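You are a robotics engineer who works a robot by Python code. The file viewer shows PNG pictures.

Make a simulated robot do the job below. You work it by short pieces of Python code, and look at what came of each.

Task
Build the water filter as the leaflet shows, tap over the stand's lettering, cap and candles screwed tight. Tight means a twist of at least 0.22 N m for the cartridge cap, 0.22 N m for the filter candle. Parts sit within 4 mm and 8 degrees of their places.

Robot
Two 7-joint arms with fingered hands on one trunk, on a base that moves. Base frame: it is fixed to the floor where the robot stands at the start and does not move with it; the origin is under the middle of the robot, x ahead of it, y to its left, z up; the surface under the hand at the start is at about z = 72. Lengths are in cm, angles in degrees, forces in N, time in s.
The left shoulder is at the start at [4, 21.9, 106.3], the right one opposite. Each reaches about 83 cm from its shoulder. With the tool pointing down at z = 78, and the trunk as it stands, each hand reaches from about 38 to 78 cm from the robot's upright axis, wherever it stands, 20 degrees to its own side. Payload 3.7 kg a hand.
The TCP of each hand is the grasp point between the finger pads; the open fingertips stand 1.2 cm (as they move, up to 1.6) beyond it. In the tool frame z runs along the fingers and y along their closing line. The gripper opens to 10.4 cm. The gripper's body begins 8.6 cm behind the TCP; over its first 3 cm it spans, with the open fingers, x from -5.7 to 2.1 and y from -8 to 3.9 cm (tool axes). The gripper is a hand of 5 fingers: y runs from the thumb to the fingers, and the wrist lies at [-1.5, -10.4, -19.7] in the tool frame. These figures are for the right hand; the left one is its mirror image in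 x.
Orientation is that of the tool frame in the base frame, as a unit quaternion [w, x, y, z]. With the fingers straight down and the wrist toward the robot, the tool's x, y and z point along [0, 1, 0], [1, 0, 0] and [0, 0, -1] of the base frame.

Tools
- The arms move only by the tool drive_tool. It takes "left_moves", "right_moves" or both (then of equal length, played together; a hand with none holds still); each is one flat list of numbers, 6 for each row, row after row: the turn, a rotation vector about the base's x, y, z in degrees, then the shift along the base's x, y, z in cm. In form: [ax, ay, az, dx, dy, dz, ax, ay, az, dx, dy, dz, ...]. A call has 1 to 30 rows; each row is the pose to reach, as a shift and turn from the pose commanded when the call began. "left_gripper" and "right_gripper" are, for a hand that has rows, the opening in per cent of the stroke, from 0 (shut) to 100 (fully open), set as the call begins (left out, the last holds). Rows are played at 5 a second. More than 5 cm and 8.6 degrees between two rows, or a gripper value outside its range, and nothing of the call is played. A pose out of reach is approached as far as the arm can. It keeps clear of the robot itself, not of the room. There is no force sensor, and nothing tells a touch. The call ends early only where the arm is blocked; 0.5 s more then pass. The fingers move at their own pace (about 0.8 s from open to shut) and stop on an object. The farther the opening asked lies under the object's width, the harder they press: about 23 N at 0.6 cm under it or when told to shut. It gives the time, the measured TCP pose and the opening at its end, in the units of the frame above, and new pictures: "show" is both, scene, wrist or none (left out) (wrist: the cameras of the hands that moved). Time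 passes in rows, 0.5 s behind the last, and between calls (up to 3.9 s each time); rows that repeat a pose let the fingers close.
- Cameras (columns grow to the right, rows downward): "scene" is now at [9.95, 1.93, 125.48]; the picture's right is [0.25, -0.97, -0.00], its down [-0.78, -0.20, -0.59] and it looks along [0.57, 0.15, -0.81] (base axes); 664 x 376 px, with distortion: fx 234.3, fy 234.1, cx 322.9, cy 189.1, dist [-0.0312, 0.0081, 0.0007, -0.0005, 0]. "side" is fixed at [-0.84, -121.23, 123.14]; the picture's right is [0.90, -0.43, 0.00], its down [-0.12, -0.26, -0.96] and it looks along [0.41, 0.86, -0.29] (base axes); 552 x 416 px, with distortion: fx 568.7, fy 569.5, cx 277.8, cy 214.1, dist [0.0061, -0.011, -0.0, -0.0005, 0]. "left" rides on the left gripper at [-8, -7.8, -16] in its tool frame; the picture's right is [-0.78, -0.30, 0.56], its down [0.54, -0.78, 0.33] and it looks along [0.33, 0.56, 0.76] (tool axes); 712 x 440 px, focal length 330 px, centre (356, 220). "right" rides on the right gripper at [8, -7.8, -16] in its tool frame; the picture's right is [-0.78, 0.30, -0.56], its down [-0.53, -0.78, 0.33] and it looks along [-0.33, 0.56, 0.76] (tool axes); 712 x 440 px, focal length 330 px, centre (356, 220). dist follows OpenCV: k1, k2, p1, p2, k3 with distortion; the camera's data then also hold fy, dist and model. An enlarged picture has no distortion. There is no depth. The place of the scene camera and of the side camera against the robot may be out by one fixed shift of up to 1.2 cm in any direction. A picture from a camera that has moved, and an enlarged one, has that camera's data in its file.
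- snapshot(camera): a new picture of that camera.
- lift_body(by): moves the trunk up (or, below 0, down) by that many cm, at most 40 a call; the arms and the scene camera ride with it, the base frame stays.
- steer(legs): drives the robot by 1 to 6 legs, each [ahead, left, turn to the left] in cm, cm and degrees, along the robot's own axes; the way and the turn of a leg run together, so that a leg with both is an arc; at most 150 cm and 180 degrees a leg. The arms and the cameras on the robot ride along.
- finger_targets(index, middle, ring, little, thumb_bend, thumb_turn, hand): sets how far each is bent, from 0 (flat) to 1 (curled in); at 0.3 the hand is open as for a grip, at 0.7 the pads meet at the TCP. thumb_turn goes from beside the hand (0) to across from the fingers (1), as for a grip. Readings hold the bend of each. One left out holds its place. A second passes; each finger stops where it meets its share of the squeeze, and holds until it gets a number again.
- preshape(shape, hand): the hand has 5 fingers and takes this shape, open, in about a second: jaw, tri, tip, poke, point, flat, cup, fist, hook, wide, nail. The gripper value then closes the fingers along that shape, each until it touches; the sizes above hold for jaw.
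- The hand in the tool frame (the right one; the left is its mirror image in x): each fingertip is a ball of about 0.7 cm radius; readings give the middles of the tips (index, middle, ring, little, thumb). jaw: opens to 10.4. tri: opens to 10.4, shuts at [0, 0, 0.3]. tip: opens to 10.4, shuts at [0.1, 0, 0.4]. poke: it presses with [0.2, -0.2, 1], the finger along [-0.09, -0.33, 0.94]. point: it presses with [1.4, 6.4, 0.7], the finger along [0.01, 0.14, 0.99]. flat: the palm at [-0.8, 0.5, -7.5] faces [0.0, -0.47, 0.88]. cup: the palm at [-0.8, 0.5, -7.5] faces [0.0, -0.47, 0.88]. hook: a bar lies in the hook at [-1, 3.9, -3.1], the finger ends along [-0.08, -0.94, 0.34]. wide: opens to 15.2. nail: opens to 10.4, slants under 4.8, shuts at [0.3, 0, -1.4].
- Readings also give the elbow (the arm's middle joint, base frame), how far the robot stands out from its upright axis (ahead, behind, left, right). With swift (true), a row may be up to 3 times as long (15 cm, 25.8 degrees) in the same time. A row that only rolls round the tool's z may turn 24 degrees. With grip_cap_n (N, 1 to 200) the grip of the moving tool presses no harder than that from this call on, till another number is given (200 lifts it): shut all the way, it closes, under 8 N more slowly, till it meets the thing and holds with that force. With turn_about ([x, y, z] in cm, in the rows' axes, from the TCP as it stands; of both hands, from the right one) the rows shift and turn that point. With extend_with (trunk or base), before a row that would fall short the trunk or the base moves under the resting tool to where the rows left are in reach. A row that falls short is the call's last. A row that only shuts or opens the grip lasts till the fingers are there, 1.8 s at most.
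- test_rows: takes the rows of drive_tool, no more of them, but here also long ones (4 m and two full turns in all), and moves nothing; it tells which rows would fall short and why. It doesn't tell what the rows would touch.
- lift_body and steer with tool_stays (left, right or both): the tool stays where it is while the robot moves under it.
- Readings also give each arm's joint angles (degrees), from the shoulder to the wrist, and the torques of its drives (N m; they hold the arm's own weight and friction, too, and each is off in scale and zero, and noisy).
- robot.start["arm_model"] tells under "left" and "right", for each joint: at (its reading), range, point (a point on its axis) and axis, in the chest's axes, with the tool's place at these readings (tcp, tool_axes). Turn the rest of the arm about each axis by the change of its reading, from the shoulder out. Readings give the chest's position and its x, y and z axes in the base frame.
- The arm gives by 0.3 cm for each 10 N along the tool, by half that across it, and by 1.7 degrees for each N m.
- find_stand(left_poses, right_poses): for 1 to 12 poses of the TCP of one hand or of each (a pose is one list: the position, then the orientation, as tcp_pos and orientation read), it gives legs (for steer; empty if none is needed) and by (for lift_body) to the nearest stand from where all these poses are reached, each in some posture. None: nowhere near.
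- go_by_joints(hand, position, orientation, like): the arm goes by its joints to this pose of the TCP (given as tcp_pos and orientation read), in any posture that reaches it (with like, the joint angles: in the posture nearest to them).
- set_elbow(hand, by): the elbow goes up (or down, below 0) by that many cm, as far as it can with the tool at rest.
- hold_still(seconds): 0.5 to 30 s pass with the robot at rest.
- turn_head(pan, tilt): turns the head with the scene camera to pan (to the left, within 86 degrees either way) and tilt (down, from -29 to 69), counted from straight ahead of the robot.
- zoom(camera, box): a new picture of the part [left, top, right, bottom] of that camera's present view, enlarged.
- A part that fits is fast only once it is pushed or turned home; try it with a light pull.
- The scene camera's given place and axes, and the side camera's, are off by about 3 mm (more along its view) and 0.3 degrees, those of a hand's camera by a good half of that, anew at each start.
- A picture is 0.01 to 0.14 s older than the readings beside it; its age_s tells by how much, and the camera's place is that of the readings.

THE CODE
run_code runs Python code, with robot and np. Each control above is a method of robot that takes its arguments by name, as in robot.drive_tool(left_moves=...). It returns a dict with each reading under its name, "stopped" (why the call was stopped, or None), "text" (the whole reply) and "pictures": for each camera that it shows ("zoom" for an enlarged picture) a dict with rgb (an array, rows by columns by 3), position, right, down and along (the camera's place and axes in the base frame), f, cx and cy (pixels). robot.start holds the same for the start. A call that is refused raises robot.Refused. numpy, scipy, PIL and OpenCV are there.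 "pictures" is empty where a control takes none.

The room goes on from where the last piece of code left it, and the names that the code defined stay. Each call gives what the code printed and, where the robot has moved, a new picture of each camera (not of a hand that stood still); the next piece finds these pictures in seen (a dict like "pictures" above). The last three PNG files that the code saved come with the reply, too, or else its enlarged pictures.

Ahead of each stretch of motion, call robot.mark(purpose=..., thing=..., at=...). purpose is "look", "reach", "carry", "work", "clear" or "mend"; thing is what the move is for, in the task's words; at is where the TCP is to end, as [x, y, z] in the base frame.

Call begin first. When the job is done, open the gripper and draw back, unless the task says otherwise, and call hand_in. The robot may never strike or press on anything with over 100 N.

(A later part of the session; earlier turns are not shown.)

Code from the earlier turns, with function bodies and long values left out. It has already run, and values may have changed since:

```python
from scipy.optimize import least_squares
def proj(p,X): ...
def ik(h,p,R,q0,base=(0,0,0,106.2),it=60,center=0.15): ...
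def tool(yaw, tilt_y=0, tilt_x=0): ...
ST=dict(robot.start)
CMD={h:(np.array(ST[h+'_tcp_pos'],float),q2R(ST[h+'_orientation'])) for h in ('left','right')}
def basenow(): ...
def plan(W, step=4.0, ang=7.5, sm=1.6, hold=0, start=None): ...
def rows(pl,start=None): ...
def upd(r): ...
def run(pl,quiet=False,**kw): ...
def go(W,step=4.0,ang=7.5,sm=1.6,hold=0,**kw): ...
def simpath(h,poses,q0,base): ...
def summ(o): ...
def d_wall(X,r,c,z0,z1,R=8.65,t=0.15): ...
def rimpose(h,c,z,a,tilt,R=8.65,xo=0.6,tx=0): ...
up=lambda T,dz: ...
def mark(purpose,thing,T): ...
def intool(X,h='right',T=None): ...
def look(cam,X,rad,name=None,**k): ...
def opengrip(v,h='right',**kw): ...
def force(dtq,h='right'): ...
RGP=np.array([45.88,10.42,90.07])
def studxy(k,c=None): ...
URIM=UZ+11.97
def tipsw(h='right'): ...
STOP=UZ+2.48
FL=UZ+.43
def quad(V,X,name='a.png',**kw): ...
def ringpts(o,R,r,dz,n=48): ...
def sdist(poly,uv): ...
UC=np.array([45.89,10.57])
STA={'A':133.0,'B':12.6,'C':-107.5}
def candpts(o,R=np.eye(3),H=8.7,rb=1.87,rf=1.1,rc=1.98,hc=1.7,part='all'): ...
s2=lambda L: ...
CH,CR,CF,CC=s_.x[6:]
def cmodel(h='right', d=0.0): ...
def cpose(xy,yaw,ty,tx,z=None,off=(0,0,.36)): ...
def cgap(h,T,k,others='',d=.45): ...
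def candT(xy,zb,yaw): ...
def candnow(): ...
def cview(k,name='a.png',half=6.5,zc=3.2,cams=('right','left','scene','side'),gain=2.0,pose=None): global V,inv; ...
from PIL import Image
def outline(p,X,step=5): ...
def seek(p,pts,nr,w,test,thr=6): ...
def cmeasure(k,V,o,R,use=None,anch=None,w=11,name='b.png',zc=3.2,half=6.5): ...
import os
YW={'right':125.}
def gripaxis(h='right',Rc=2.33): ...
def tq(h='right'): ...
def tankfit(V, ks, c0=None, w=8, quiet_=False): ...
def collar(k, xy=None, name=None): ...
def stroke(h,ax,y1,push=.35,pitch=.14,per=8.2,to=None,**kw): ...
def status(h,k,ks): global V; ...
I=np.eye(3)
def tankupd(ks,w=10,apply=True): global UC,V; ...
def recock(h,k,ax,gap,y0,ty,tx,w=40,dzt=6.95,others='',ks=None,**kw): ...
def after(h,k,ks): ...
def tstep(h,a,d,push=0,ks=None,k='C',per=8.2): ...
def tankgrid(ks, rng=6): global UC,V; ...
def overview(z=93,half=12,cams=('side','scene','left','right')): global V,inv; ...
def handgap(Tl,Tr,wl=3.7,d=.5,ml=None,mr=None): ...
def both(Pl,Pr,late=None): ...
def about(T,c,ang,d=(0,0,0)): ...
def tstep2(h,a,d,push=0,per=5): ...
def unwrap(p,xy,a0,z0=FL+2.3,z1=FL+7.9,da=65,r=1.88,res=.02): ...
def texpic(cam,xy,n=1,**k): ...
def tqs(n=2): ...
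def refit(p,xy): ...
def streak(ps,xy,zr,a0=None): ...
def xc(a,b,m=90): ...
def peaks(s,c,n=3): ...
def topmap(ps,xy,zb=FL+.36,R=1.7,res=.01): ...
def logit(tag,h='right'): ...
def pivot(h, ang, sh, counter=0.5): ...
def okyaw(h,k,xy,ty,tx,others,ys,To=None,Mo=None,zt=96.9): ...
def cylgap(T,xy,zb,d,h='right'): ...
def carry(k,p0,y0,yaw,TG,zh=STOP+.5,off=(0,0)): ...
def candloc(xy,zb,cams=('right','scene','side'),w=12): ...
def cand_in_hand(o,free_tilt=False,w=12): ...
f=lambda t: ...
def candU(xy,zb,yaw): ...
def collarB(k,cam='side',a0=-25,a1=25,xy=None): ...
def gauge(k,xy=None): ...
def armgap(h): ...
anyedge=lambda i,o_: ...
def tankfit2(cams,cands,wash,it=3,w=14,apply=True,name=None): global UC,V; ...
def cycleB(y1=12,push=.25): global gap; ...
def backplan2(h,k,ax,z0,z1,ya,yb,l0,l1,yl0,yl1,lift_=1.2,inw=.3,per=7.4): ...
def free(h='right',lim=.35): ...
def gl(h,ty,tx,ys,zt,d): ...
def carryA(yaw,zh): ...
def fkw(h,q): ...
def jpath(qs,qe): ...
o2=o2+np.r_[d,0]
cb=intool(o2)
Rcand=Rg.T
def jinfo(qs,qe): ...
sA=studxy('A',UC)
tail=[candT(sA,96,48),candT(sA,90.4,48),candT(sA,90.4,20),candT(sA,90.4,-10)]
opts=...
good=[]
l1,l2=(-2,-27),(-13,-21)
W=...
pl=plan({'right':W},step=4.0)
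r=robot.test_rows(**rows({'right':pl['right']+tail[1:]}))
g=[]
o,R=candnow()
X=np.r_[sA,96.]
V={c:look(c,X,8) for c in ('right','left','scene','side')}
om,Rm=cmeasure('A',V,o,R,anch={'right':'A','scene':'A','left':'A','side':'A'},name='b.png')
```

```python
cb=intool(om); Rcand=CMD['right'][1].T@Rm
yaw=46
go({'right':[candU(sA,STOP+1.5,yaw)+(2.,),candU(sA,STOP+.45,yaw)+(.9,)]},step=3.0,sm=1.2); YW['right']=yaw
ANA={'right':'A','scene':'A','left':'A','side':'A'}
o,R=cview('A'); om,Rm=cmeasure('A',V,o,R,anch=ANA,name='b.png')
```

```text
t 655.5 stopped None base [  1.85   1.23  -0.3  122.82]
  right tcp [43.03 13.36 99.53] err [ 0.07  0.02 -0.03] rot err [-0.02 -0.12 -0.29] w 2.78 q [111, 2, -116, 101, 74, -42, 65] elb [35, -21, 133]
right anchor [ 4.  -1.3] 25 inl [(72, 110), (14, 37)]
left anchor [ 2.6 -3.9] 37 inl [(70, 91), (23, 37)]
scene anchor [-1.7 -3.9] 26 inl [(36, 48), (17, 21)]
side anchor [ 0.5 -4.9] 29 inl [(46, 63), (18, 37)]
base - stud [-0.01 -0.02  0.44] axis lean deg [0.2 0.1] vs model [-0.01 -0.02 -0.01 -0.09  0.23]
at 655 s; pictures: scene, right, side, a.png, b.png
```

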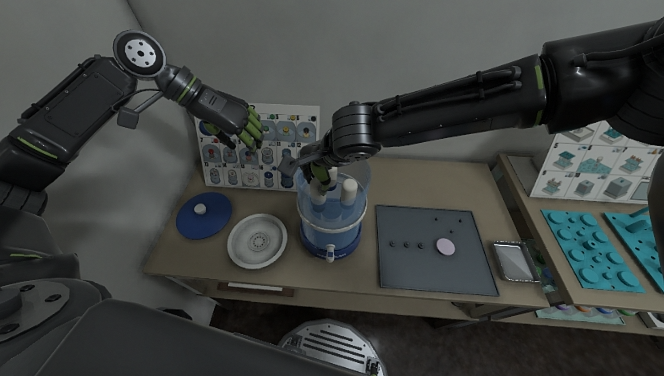

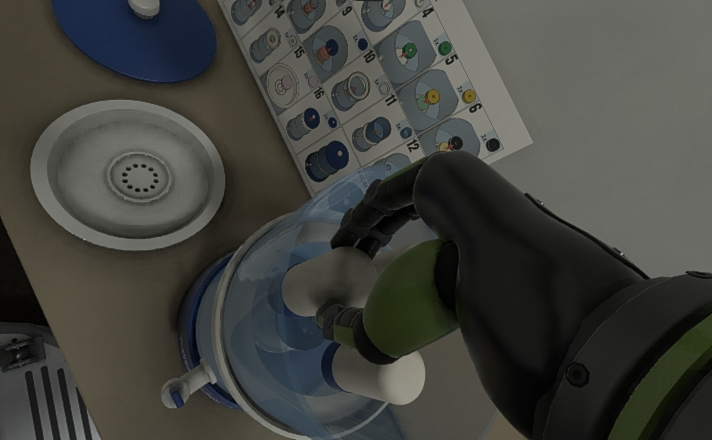

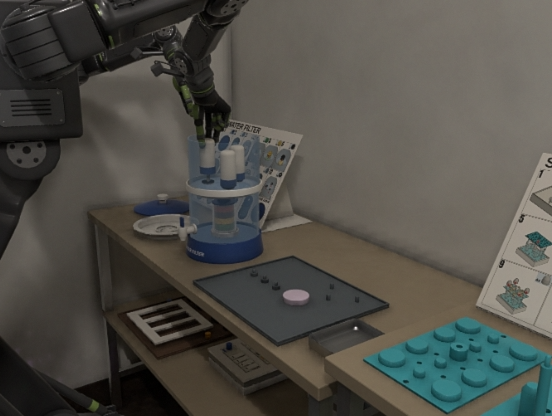

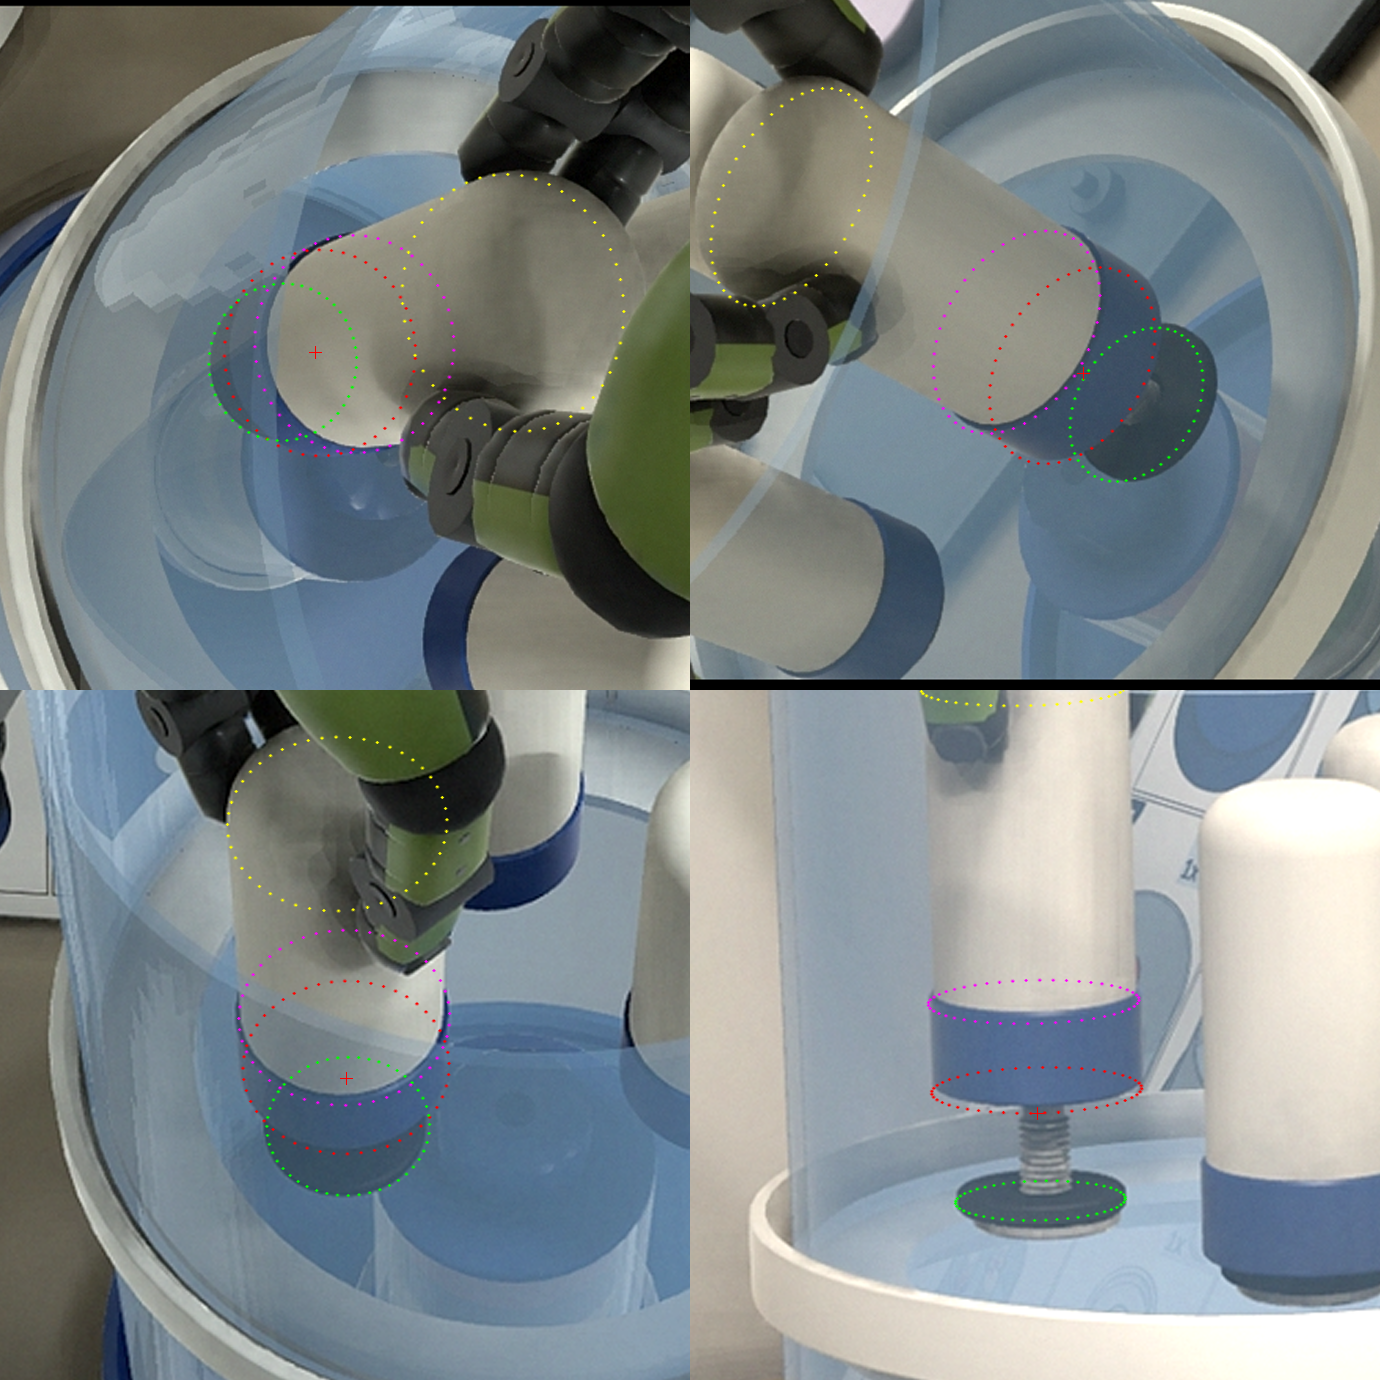

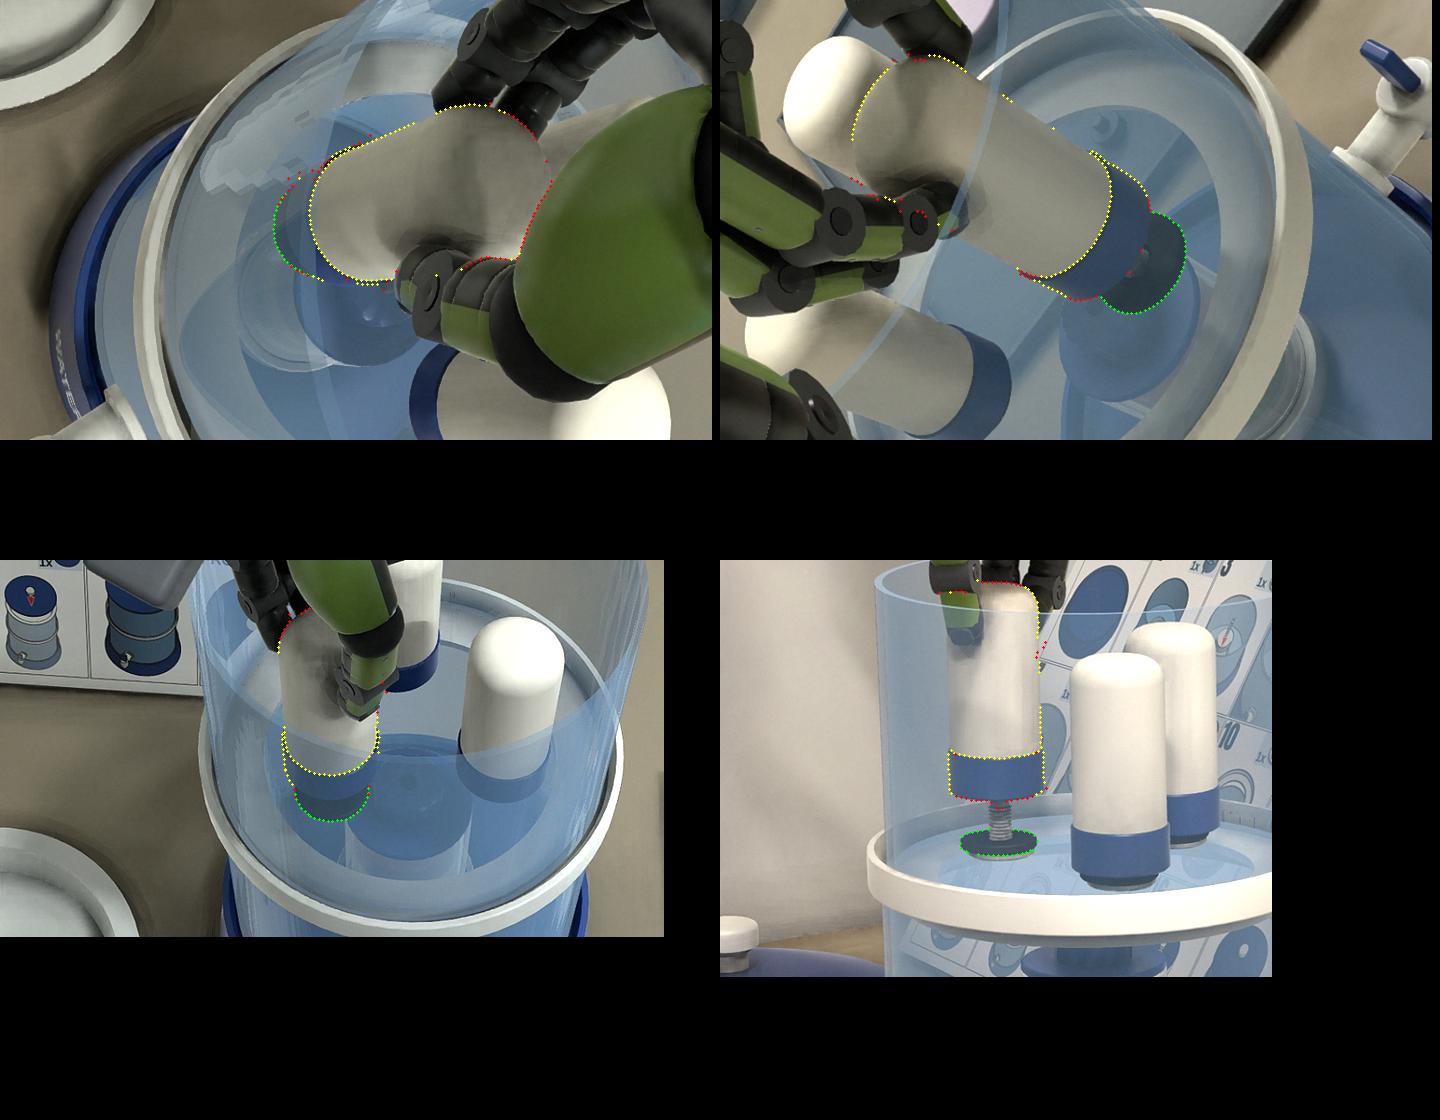

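```python
T0=CMD['right']; ax=candnow()[0][:2]; d=np.array([.12,-.03,0])
P_=[about(T0,ax,-1,d+[0,0,-.2]),about(T0,ax,-3,d+[0,0,-.45]),about(T0,ax,-5,d+[0,0,-.72]),about(T0,ax,-7,d+[0,0,-1.0])]
mark('work','filter candle',P_[-1]); tq0=tq()
run({'right':P_}); YW['right']-=7; print(force(tq()-tq0))
o,R=cview('A'); om,Rm=cmeasure('A',V,o,R,anch=ANA,name='/tmp/x.png'); os.remove('/tmp/x.png')
```

```text
t 656.7 stopped None base [  1.88   1.22  -0.3  122.83]
  right tcp [43.19 13.37 98.47] err [ 0.09  0.07 -0.09] rot err [-0.06 -0.11 -0.07] w 2.78 q [109, 1, -116, 101, 70, -47, 74] elb [36, -20, 132]
F [ 0.4  0.4 -0.2] T [-0.14  0.13  0.11] (+-0.08 on Tz)
right anchor [ 6.5 -3.3] 19 inl [(78, 108), (12, 36)]
left anchor [ 1.3 -4.7] 31 inl [(57, 84), (23, 34)]
scene anchor [-1.5 -3.6] 21 inl [(43, 53), (14, 21)]
side anchor [ 0.4 -4.9] 29 inl [(45, 63), (16, 31)]
base - stud [ 0.03 -0.07 -0.65] axis lean deg [0.8 0. ] vs model [-0.09 -0.04 -0.1  -0.03  0.83]
at 657 s; pictures: scene, right, side, a.png
```

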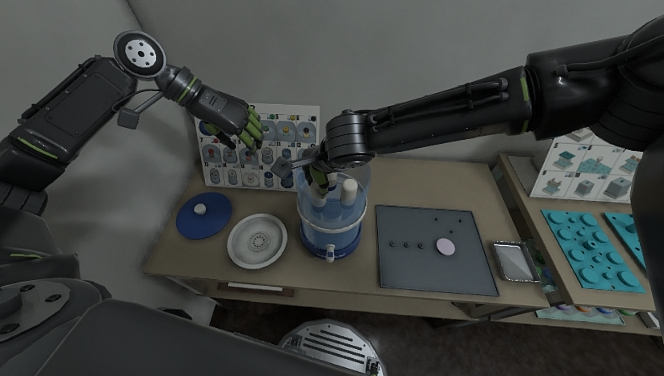

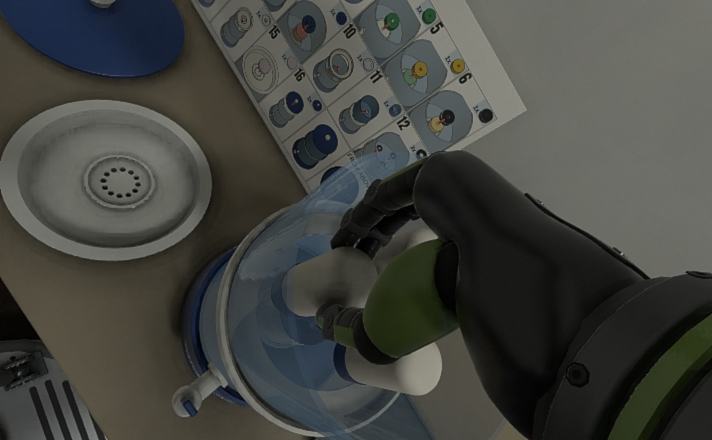

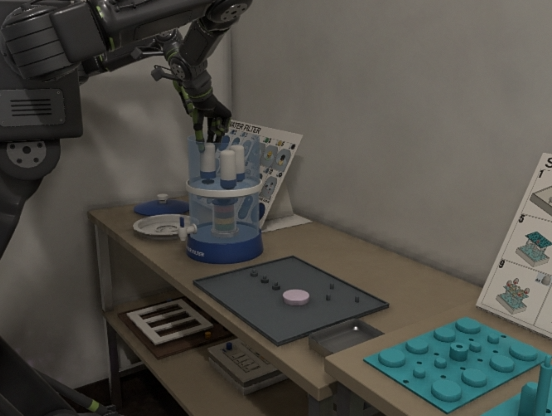

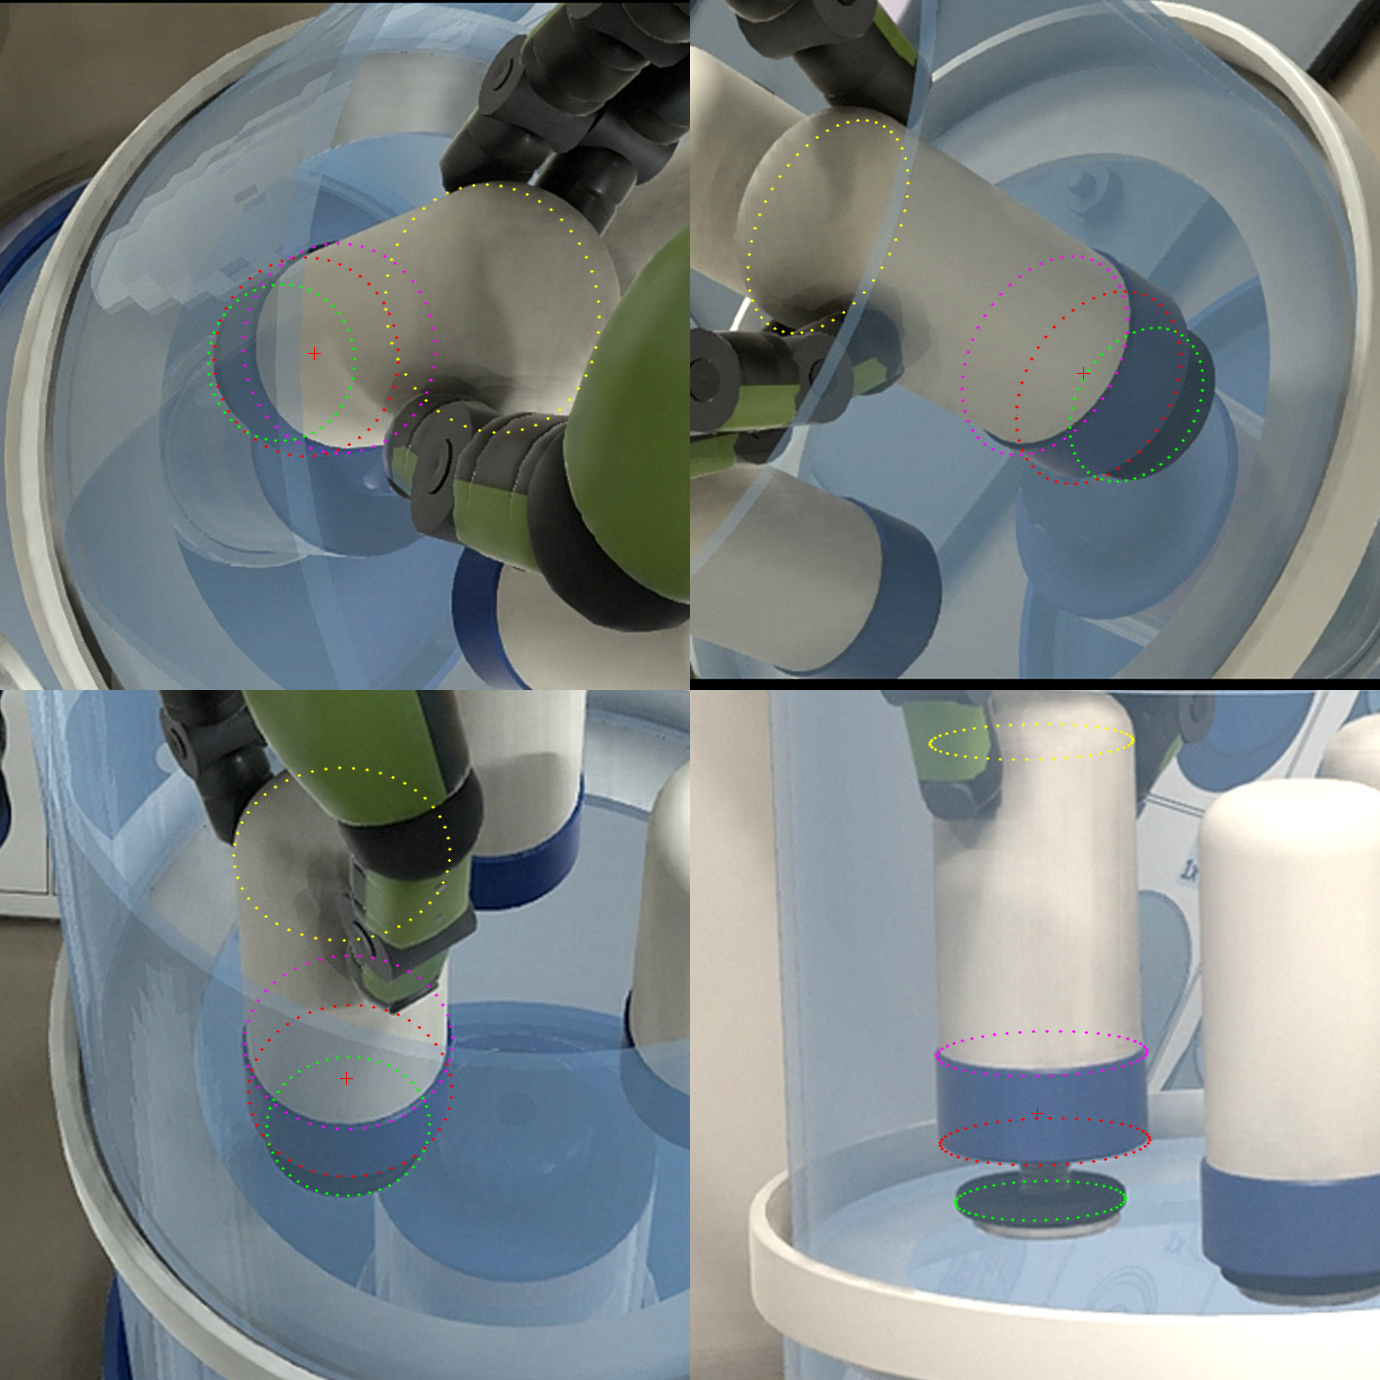

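```python
T0=CMD['right']; ax=candnow()[0][:2]
P_=[about(T0,ax,-a_,[0,0,-z_]) for a_,z_ in ((2,.3),(5,.55),(11,.78),(19,.88),(27,.9),(35,.91),(43,.92),(47,.93))]
mark('work','filter candle',P_[-1])
run({'right':P_}); YW['right']-=47; print(YW,force(tq()-tq0),ST['right_fingertips'])
tankfit2(('side','scene','left'),{'C':0,'B':0,'A':.48},'',w=9); sA=studxy('A',UC); print(gauge('A'))
MRr=cmodel('right',-1.2)
for a_ in (-30,-45,-60,-75):
    for tilt,tx in ((10,-10),(20,-10),(10,-20)):
        Tr=rimpose('right',UC,URIM-1.0,a_,tilt,xo=0,tx=tx); q,e,m,el=ik('right',*Tr,[75,10,-80,70,110,-70,-70],basenow(),it=100)
        S=cmodel('right',.1); X=Tr[0]+S[:,:3]@Tr[1].T
        print(a_,tilt,tx,'ik %.1f m%d'%(e,m),q.round().astype(int).tolist(),[round(handgap(cpose(sA,y,8,10,96.9),Tr,ml=cmodel('left',.6),mr=MRr),1) for y in range(25,-126,-25)],'candles',[round(cylgap(Tr,studxy(k,UC),FL+.36,.1),1) for k in 'BC'])
```

```text
t 658.7 stopped None base [  1.79   1.17  -0.31 123.31]
  right tcp [43.2  13.25 97.86] err [-0.04  0.07  0.23] rot err [-0.27 -0.52 -0.11] w 2.84 q [94, -6, -102, 95, 61, -88, 112] elb [37, -16, 125]
{'right': -8} F [-5.1 -1.1 -3.9] T [-0.31 -0.79 -0.1 ] (+-0.09 on Tz) [[0.81, 1.87, 0.28], [-0.77, 2.18, 0.26], [-2.54, -0.42, -6.66], [-3.63, -0.48, -7.06], [-0.07, -2.37, 0.27]]
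  tank [46.34 10.41] B 22.4 step [ 0.03 -0.07  0.65] inl 461/1049 {'A': [42.92, 13.01], 'B': [50.32, 12.05], 'C': [45.77, 6.15]}
0.49741636803452083
-30 10 -10 ik 1.0 m8 [81, -11, -65, 16, 106, -106, -123] [3.9, 2.7, 3.0, 3.1, 2.8, 3.4, 4.9] candles [2.8, 3.5]
-30 20 -10 ik 0.0 m12 [78, -5, -63, 26, 109, -102, -126] [4.2, 2.8, 3.0, 3.2, 2.9, 3.3, 4.7] candles [2.9, 3.4]
-30 10 -20 ik 2.8 m6 [80, -9, -63, 15, 111, -109, -124] [4.6, 3.4, 3.8, 3.7, 3.3, 4.1, 5.7] candles [3.1, 3.8]
-45 10 -10 ik 0.0 m21 [75, 6, -66, 47, 111, -93, -99] [4.5, 2.9, 2.8, 3.1, 2.9, 3.1, 4.4] candles [3.7, 2.6]
-45 20 -10 ik 0.0 m28 [70, 12, -61, 59, 109, -87, -102] [4.8, 3.1, 2.7, 2.9, 3.0, 2.9, 4.2] candles [3.9, 2.5]
-45 10 -20 ik 0.0 m13 [74, 1, -59, 32, 113, -101, -108] [5.2, 3.7, 3.5, 3.8, 3.4, 3.7, 5.1] candles [4.0, 2.9]
-60 10 -10 ik 0.0 m34 [68, 18, -62, 71, 106, -81, -79] [4.2, 3.2, 2.5, 2.8, 3.0, 2.8, 3.8] candles [4.6, 1.8]
-60 20 -10 ik 0.0 m40 [63, 22, -59, 80, 102, -74, -82] [3.5, 3.4, 2.4, 2.7, 2.9, 2.6, 3.5] candles [4.7, 1.7]
-60 10 -20 ik 0.0 m29 [64, 16, -55, 64, 111, -85, -86] [4.7, 4.0, 3.2, 3.6, 3.5, 3.2, 4.3] candles [5.0, 2.1]
-75 10 -10 ik 0.0 m46 [64, 27, -62, 89, 98, -68, -58] [2.5, 3.5, 2.3, 2.6, 2.7, 2.4, 3.0] candles [5.3, 1.2]
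-75 20 -10 ik 0.0 m46 [62, 31, -62, 97, 93, -61, -60] [2.0, 3.6, 2.2, 2.4, 2.6, 2.2, 2.7] candles [5.5, 1.1]
-75 10 -20 ik 0.0 m44 [56, 26, -52, 86, 103, -71, -67] [3.0, 4.2, 3.0, 3.3, 3.3, 2.8, 3.6] candles [5.8, 1.5]
at 659 s; pictures: scene, right, side, b.png
```

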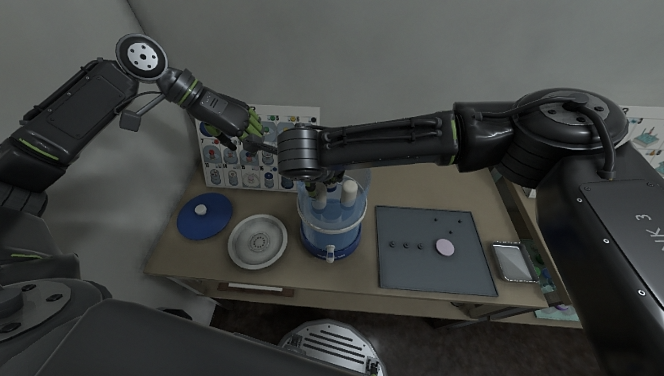

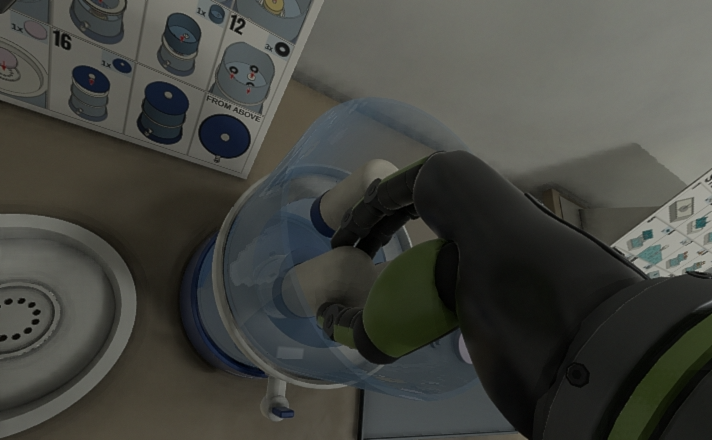

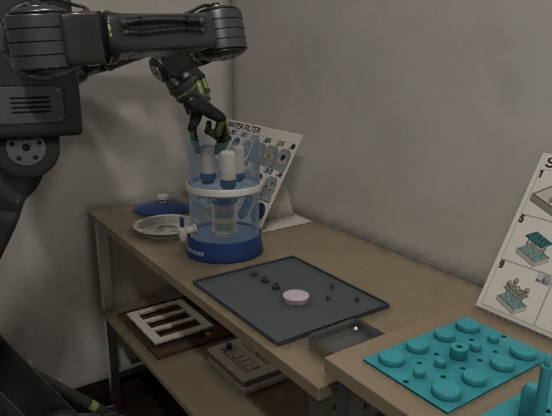

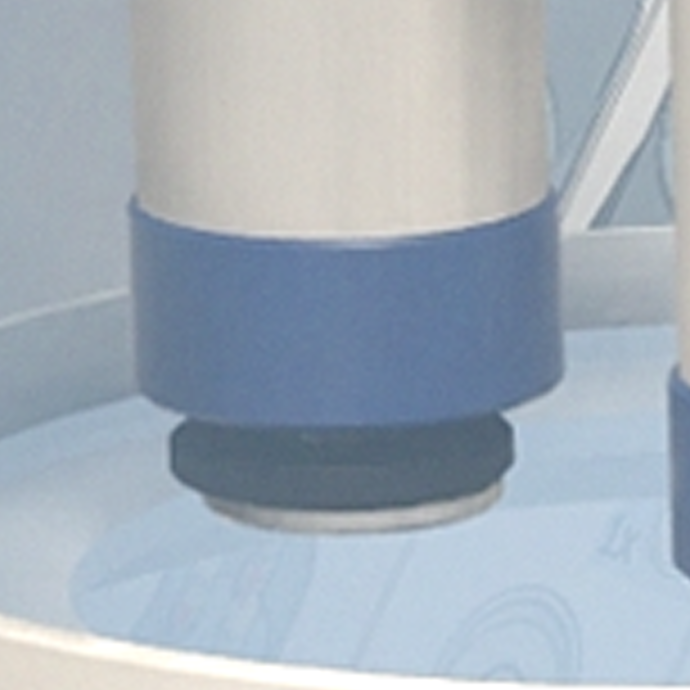

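```python
gap=.49
print('open left vs right now',handgap(CMD['left'],CMD['right'],wl=10.4))
TR=rimpose('right',UC,URIM-1.0,-62,6,xo=0,tx=-10); T0=CMD['right']
axA=sA+[-.05,-.2]; YL0=27
TLa=cpose(axA,YL0,8,10,FL+.36+gap+6.95)
WR=[up(T0,1.5)+(1.3,),(T0[0]+[.3,-.2,6.2],tool(2,2,5)),(np.r_[48,7,104.6],tool(60,0,0)),up(TR,3.6),TR+(1.4,),TR]
TLp=CMD['left']
WL=[TLp,(TLp[0]+[0,0,1],tool(-85,12,0)),(np.array([44,27,106.5]),tool(-35,10,5)),(np.r_[axA+[.2,.6],105.2],tool(20,8,10)),up(TLa,4.5),up(TLa,3.2)+(1.5,)]
pl=plan({'right':WR,'left':WL},step=3.5); print(len(pl['right']))
MLt=cmodel('left',.7)
print('hands',[round(handgap(a_,b_,ml=MLt,d=.62),1) for a_,b_ in zip(pl['left'],pl['right'])])
print('right',[round(float(cgap('right',T,'A','BC',d=.62)),1) for T in pl['right']])
def rimgap(h,T,d):
    S=cmodel(h,d); X=T[0]+S[:,:3]@T[1].T; return float(d_wall(X,S[:,3],UC,72,URIM))
print('right/rim',[round(rimgap('right',T,.62),1) for T in pl['right']])
print('left/rim',[round(rimgap('left',T,.62),1) for T in pl['left']])
for h in ('left','right'):
    o=simpath(h,pl[h],ST[h+'_joint angles'],basenow()); print(h,summ(o),o[-1][0].round(),'max q6',max(x[0][5] for x in o).round())
r=robot.test_rows(**rows(pl)); print(r['text'][:300])
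print([round(float(cgap('left',cpose(axA,y,8,10,96.85),'A','BC',d=.62)),1) for y in range(35,-136,-10)])
Image.new('RGB',(8,8)).save('n.png')
```

```text
open left vs right now 4.686416290685508
24
hands [4.9, 5.7, 7.8, 9.4, 10.1, 10.0, 10.1, 10.3, 10.5, 10.6, 10.6, 10.2, 9.5, 8.7, 7.7, 6.9, 6.2, 5.7, 5.2, 5.0, 5.0, 5.0, 4.9, 4.8]
right [0.3, 0.6, 1.7, 3.1, 3.9, 4.5, 4.6, 4.7, 4.7, 4.2, 3.6, 3.0, 2.5, 2.1, 1.8, 1.7, 1.7, 1.9, 2.2, 2.2, -3.7, -4.2, -4.6, -4.6]
right/rim [0.3, 0.6, 1.7, 3.1, 3.9, 4.5, 4.9, 4.9, 4.7, 4.2, 3.6, 3.0, 2.5, 2.1, 1.8, 1.7, 1.7, 1.9, 2.2, 2.2, 1.9, 1.9, 1.9, 1.9]
left/rim [8.4, 8.5, 8.8, 8.9, 8.4, 8.0, 7.7, 7.4, 7.1, 6.9, 6.6, 5.9, 4.8, 3.9, 3.3, 3.1, 3.2, 3.2, 3.7, 3.7, 2.9, 2.1, 1.7, 1.7]
left err 0.00 margin 14 elbow 103..129 v 30..50 z>117 [ 105.   28. -109.  118.   75.  -92.  115.] max q6 -69.0
right err 0.00 margin 17 elbow 69..103 v -37..-22 z>113 [ 69.  17. -63.  69. 107. -82. -75.] max q6 -60.0
every row is in reach
left fingertips at the last pose, as now bent (base frame): [[45.4, 13.7, 100.0], [44.6, 15.2, 100.2], [44.0, 16.6, 100.8], [43.8, 18.0, 102.3], [40.8, 11.9, 101.0]]
right fingertips at the last pose, as now bent (base frame): [[48.8, 4.1, 100.0], [50.2, 5.1, 100.2], [52.7, 2.3
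[0.3, 0.6, 0.7, 0.7, 0.2, 0.1, 0.2, 0.1, 0.1, 0.2, 0.1, -0.1, 0.1, 0.6, 1.2, 0.7, 0.2, -0.2]
at 659 s; pictures: scene, side, n.png
```

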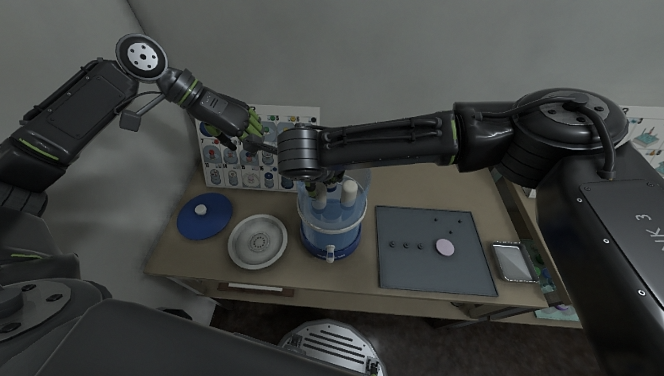

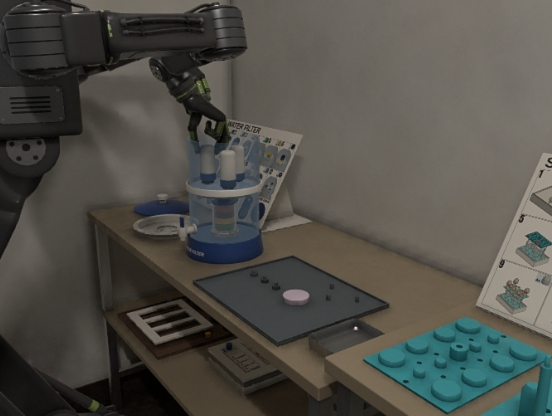

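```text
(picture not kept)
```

```python
mark('reach','filter candle',TLa)
upd(robot.preshape(shape='tri',hand='left'))
run(pl,left_gripper=43,right_gripper=40); YW['left']=YL0
print(ST['left_fingertips'],ST['right_fingertips'])
tankfit2(('side','scene','right'),{'C':0,'B':0,'A':.49},'',w=9); sA=studxy('A',UC)
def cand_in_hand(o,h='right',w=12):
    p=look(h,o+[0,0,5],6); e=seek(p,*outline(p,candpts(o,I,CH,CR,CF,CC,part='body'),3),w,lambda i,o_:np.abs(i.sum(1)-o_.sum(1))>8,4)
    s=least_squares(lambda v:sdist(proj(p,candpts(o+np.r_[v,0],I,CH,CR,CF,CC,part='body')),e),[0,0],loss='cauchy',f_scale=1.); print('candle against the hand',s.x.round(2),len(e),(np.abs(s.fun)<1.2).sum()); return s.x
o=np.r_[sA,FL+.36+gap]; dA=cand_in_hand(o,'left'); print('axis for left',sA+dA,axA)
X=np.r_[RGP[:2],99]; V={c:look(c,X,12) for c in ('left','right','scene','side')}
inv=quad(V,X,half=12,gain=2.0,gam=.9,circles=[ringpts(o+np.r_[dA,0],I,CR,7.63),ringpts(np.r_[UC[:2],URIM],I,8.8,0,120)],pts=tipsw('left'))
```

```text
t 665.3 stopped None base [  1.88   1.08  -0.3  123.42]
  right tcp [ 50.4    2.71 100.14] err [-0.01 -0.06  0.07] rot err [ 0.07  0.21 -0.1 ] w 4.27 q [75, 19, -74, 70, 117, -75, -77] elb [35, -30, 116]
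  left tcp [ 42.98  12.81 100.89] err [0.03 0.01 0.01] rot err [0.35 0.37 0.1 ] w 4.45 q [84, 31, -86, 118, 63, -111, 107] elb [34, 38, 121]
[[-0.81, 2.96, 0.3], [0.88, 2.87, 0.44], [2.41, -0.73, -5.5], [3.57, -0.82, -6.17], [0.02, -3.0, 0.22]] [[0.79, 2.79, 0.4], [-0.88, 2.83, 0.46], [-2.57, -0.65, -5.46], [-3.6, -0.77, -6.15], [-0.03, -2.83, 0.35]]
  tank [46.5 10.5] B 22.4 step [0.15 0.1  0.01] inl 580/1195 {'A': [43.07, 13.11], 'B': [50.47, 12.14], 'C': [45.92, 6.24]}
candle against the hand [-0.19 -0.25] 169 70
axis for left [42.88 12.86] [42.87 12.81]
at 665 s; pictures: scene, right, left, side, a.png
```

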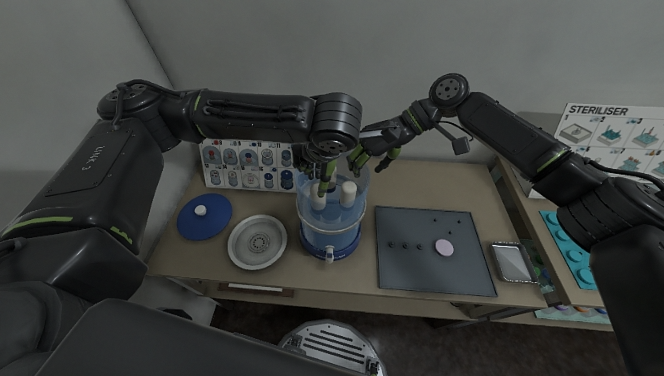

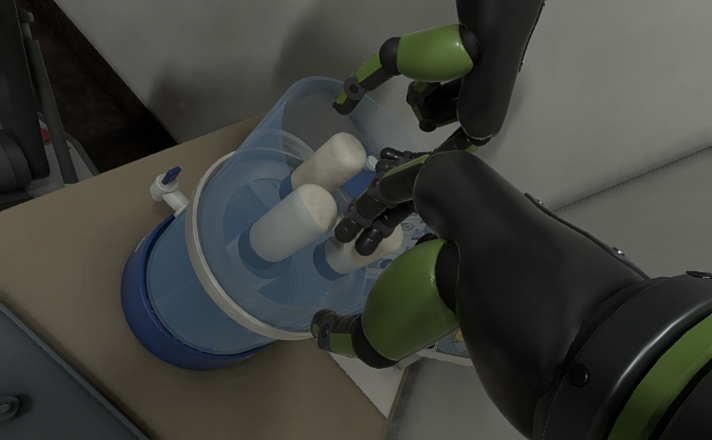

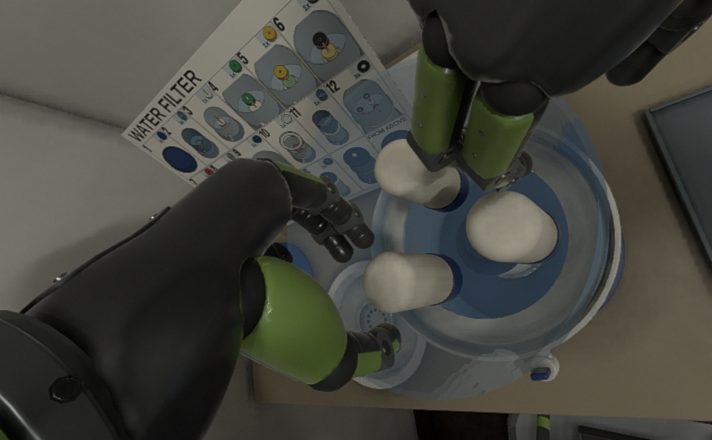

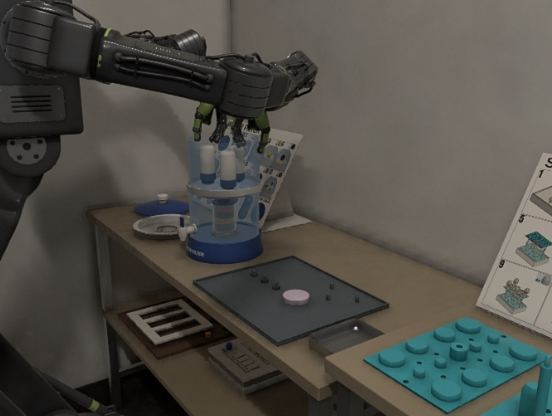

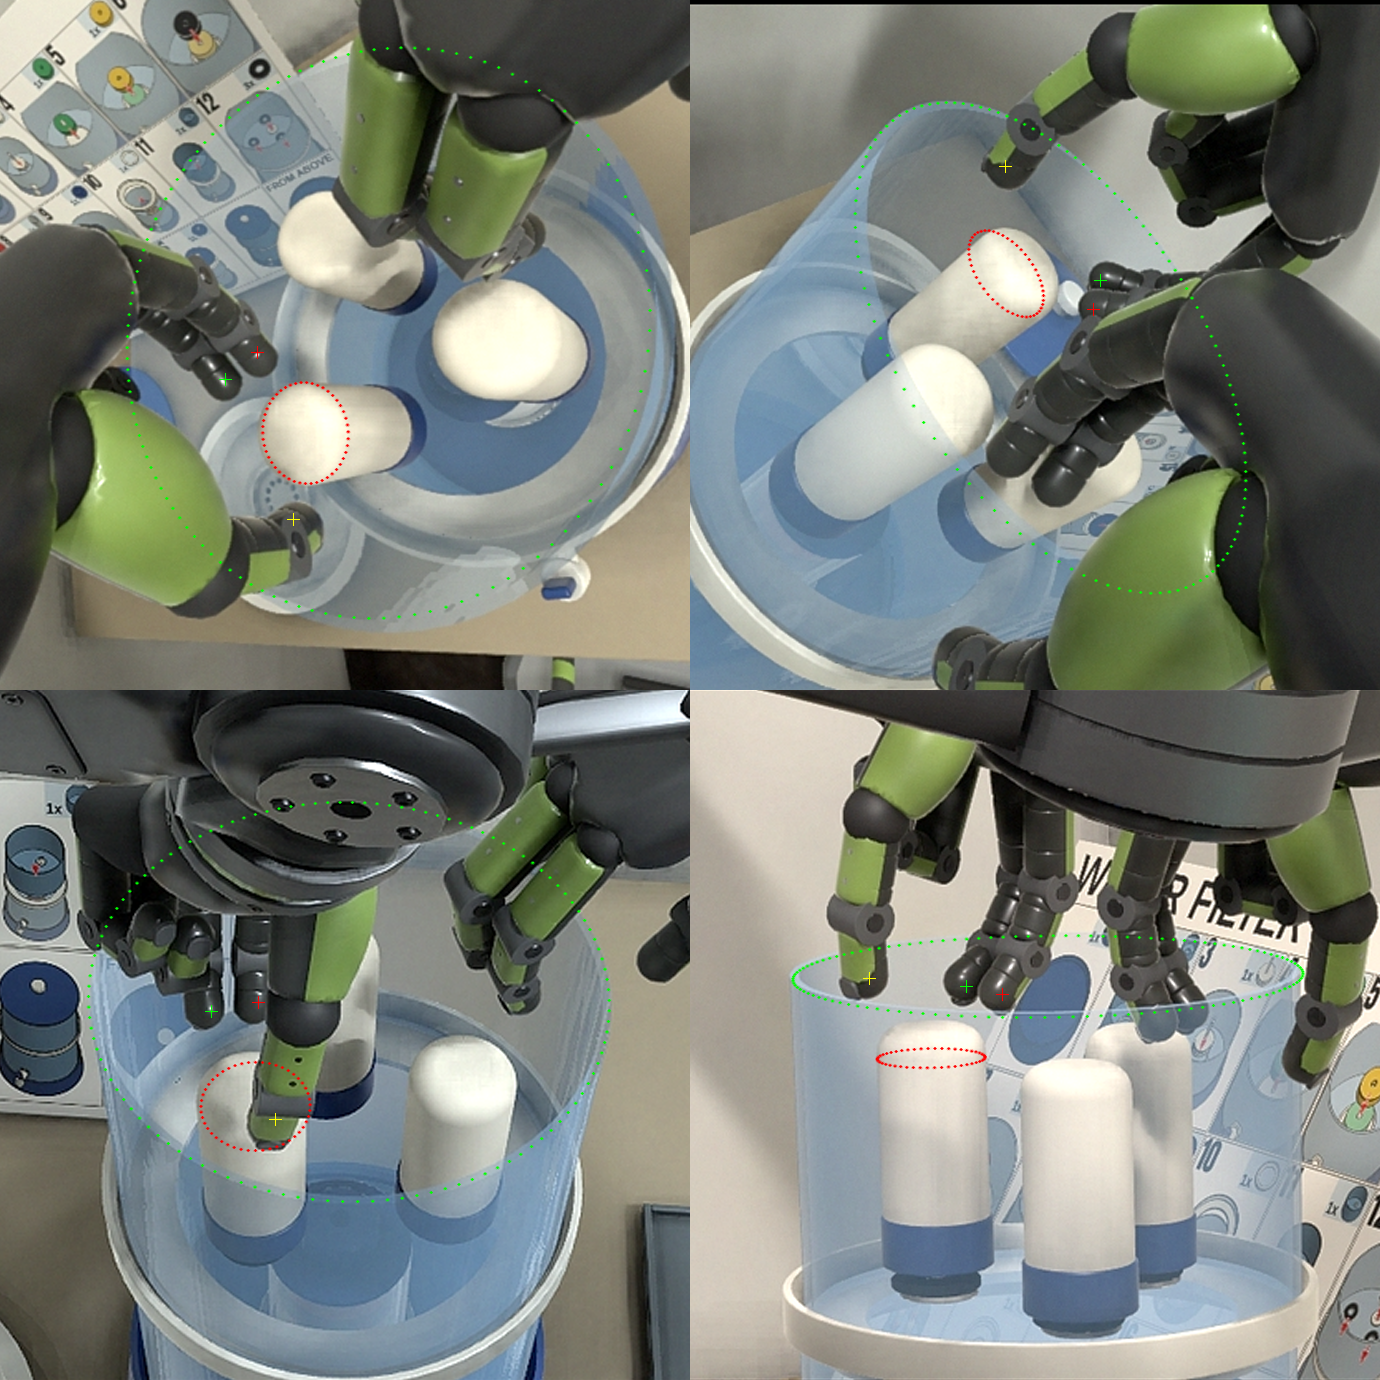

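```python
axA=sA+dA; TLa=cpose(axA,25,8,10,FL+.36+gap+6.95); YW['left']=25
Pl=plan({'left':[TLa+(1.3,)]},sm=1.0)['left']
pl={'left':Pl,'right':[CMD['right']]*len(Pl)}
assert 'every row is in reach' in robot.test_rows(**rows(pl))['text']
mark('reach','filter candle',TLa); run(pl,right_gripper=0); print(ST['right_fingertips'],ST['right_gripper_width'])
opengrip(0,'left'); a=gripaxis('left'); print(a.round(2),ST['left_fingertips'],ST['left_gripper_width'])
assert 2.15<a[2]<2.7 and np.linalg.norm(a[:2]-axA)<.5
tankfit2(('side','scene','right'),{'C':0,'B':0,'A':gap},'',w=9); print(ST['right_fingertips'])
def stroke2(h,ax,y1,turn,shift,push=.3,pitch=.15,per=8.2):
    # a stroke while the holding hand turns and shifts the tank
    o='left' if h=='right' else 'right'; T0=CMD[h]; ang=y1-YW[h]; n=int(np.ceil(abs(ang)/per))+1; w=np.ones(n); w[0]=w[-1]=.5; s=np.cumsum(w)/w.sum(); out={h:[],o:[]}; sh=np.r_[shift,0]
    for i,t in enumerate(s):
        d=about((np.r_[ax[:2],0],I),UC,turn*t,sh*t)[0]-np.r_[ax[:2],0]
        out[h].append(about(T0,ax,ang*t,d+[0,0,-push*min(1,(i+1)/2)+pitch*ang*t/360])); out[o].append(about(CMD[o],UC,turn*t,sh*t))
    assert 'every row is in reach' in robot.test_rows(**rows(out))['text']
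    YW[h]=y1; return run(out)
turn=15.3-STA['B']; sh=np.array([45.95,10.33])-UC[:2]; print(turn,sh)
mark('work','filter candle',cpose(a[:2],-125,8,10,FL+7.2+gap))
stroke2('left',a,-125,turn,sh); print(ST['left_fingertips'],ST['right_fingertips'])
UC[:2]+=sh
for k in STA: STA[k]+=turn
tankfit2(('side','scene','right'),{'C':0,'B':0,'A':gap-.06},'',w=12); print(gauge('A'),gripaxis('left').round(2)); overview(z=97)
```

```text
t 666.6 stopped None base [  1.99   0.83  -0.3  123.59]
  left tcp [43.04 13.16 97.57] err [ 0.08  0.32 -0.11] rot err [0.37 0.55 0.19] w 4.45 q [87, 32, -96, 118, 62, -102, 109] elb [34, 38, 122]
  right tcp [ 50.38   2.71 100.17] err [-0.03 -0.06  0.1 ] rot err [ 0.07  0.21 -0.1 ] w 1.39 q [75, 19, -74, 70, 117, -75, -77] elb [35, -30, 116]
[[0.83, 1.3, 0.39], [-0.84, 1.33, 0.41], [-2.57, -0.65, -5.46], [-3.6, -0.77, -6.15], [0.06, -1.47, 0.28]] 1.39
[43.02 12.72  2.32] [[-0.81, 2.36, 0.37], [0.94, 2.12, 0.45], [2.45, -0.69, -5.71], [3.6, -0.85, -6.25], [0.1, -2.3, 0.26]] 3.32
  tank [46.42 10.44] B 22.5 step [-0.08 -0.07  0.13] inl 569/1109 {'A': [42.99, 13.03], 'B': [50.39, 12.08], 'C': [45.85, 6.17]}
[[0.92, 0.64, 0.4], [-0.62, 0.67, 0.35], [-2.46, -0.72, -6.07], [-3.63, -0.9, -6.73], [0.1, -0.73, 0.24]]
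-7.204495239286917 [-0.47 -0.11]
t 673.0 stopped None base [  1.86   1.04  -0.3  123.35]
  left tcp [43.07 13.03 97.38] err [0.1  0.08 0.06] rot err [-0.71 -0.23  0.3 ] w 2.56 q [88, 46, -96, 106, 110, -65, -73] elb [29, 44, 122]
  right tcp [ 48.88   2.18 100.04] err [-0.06 -0.05 -0.03] rot err [0.21 0.11 0.  ] w 0.02 q [74, 25, -75, 81, 113, -68, -67] elb [34, -33, 115]
[[-0.89, 2.08, 0.26], [1.02, 1.87, 0.32], [2.55, -0.44, -6.61], [3.75, -0.56, -7.03], [-0.2, -1.92, 0.2]] [[0.57, 0.26, 0.17], [-0.98, 0.34, 0.31], [-2.51, -0.35, -6.59], [-3.65, -0.48, -6.93], [-0.13, -0.2, 0.08]]
  tank [45.94 10.4 ] B 16.9 step [-0.01  0.07  1.62] inl 533/996 {'A': [42.77, 13.32], 'B': [50.05, 11.65], 'C': [44.96, 6.21]}
0.3990731302675238 [42.87 12.9   2.05]
at 673 s; pictures: scene, right, left, side, b.png, a.png
```

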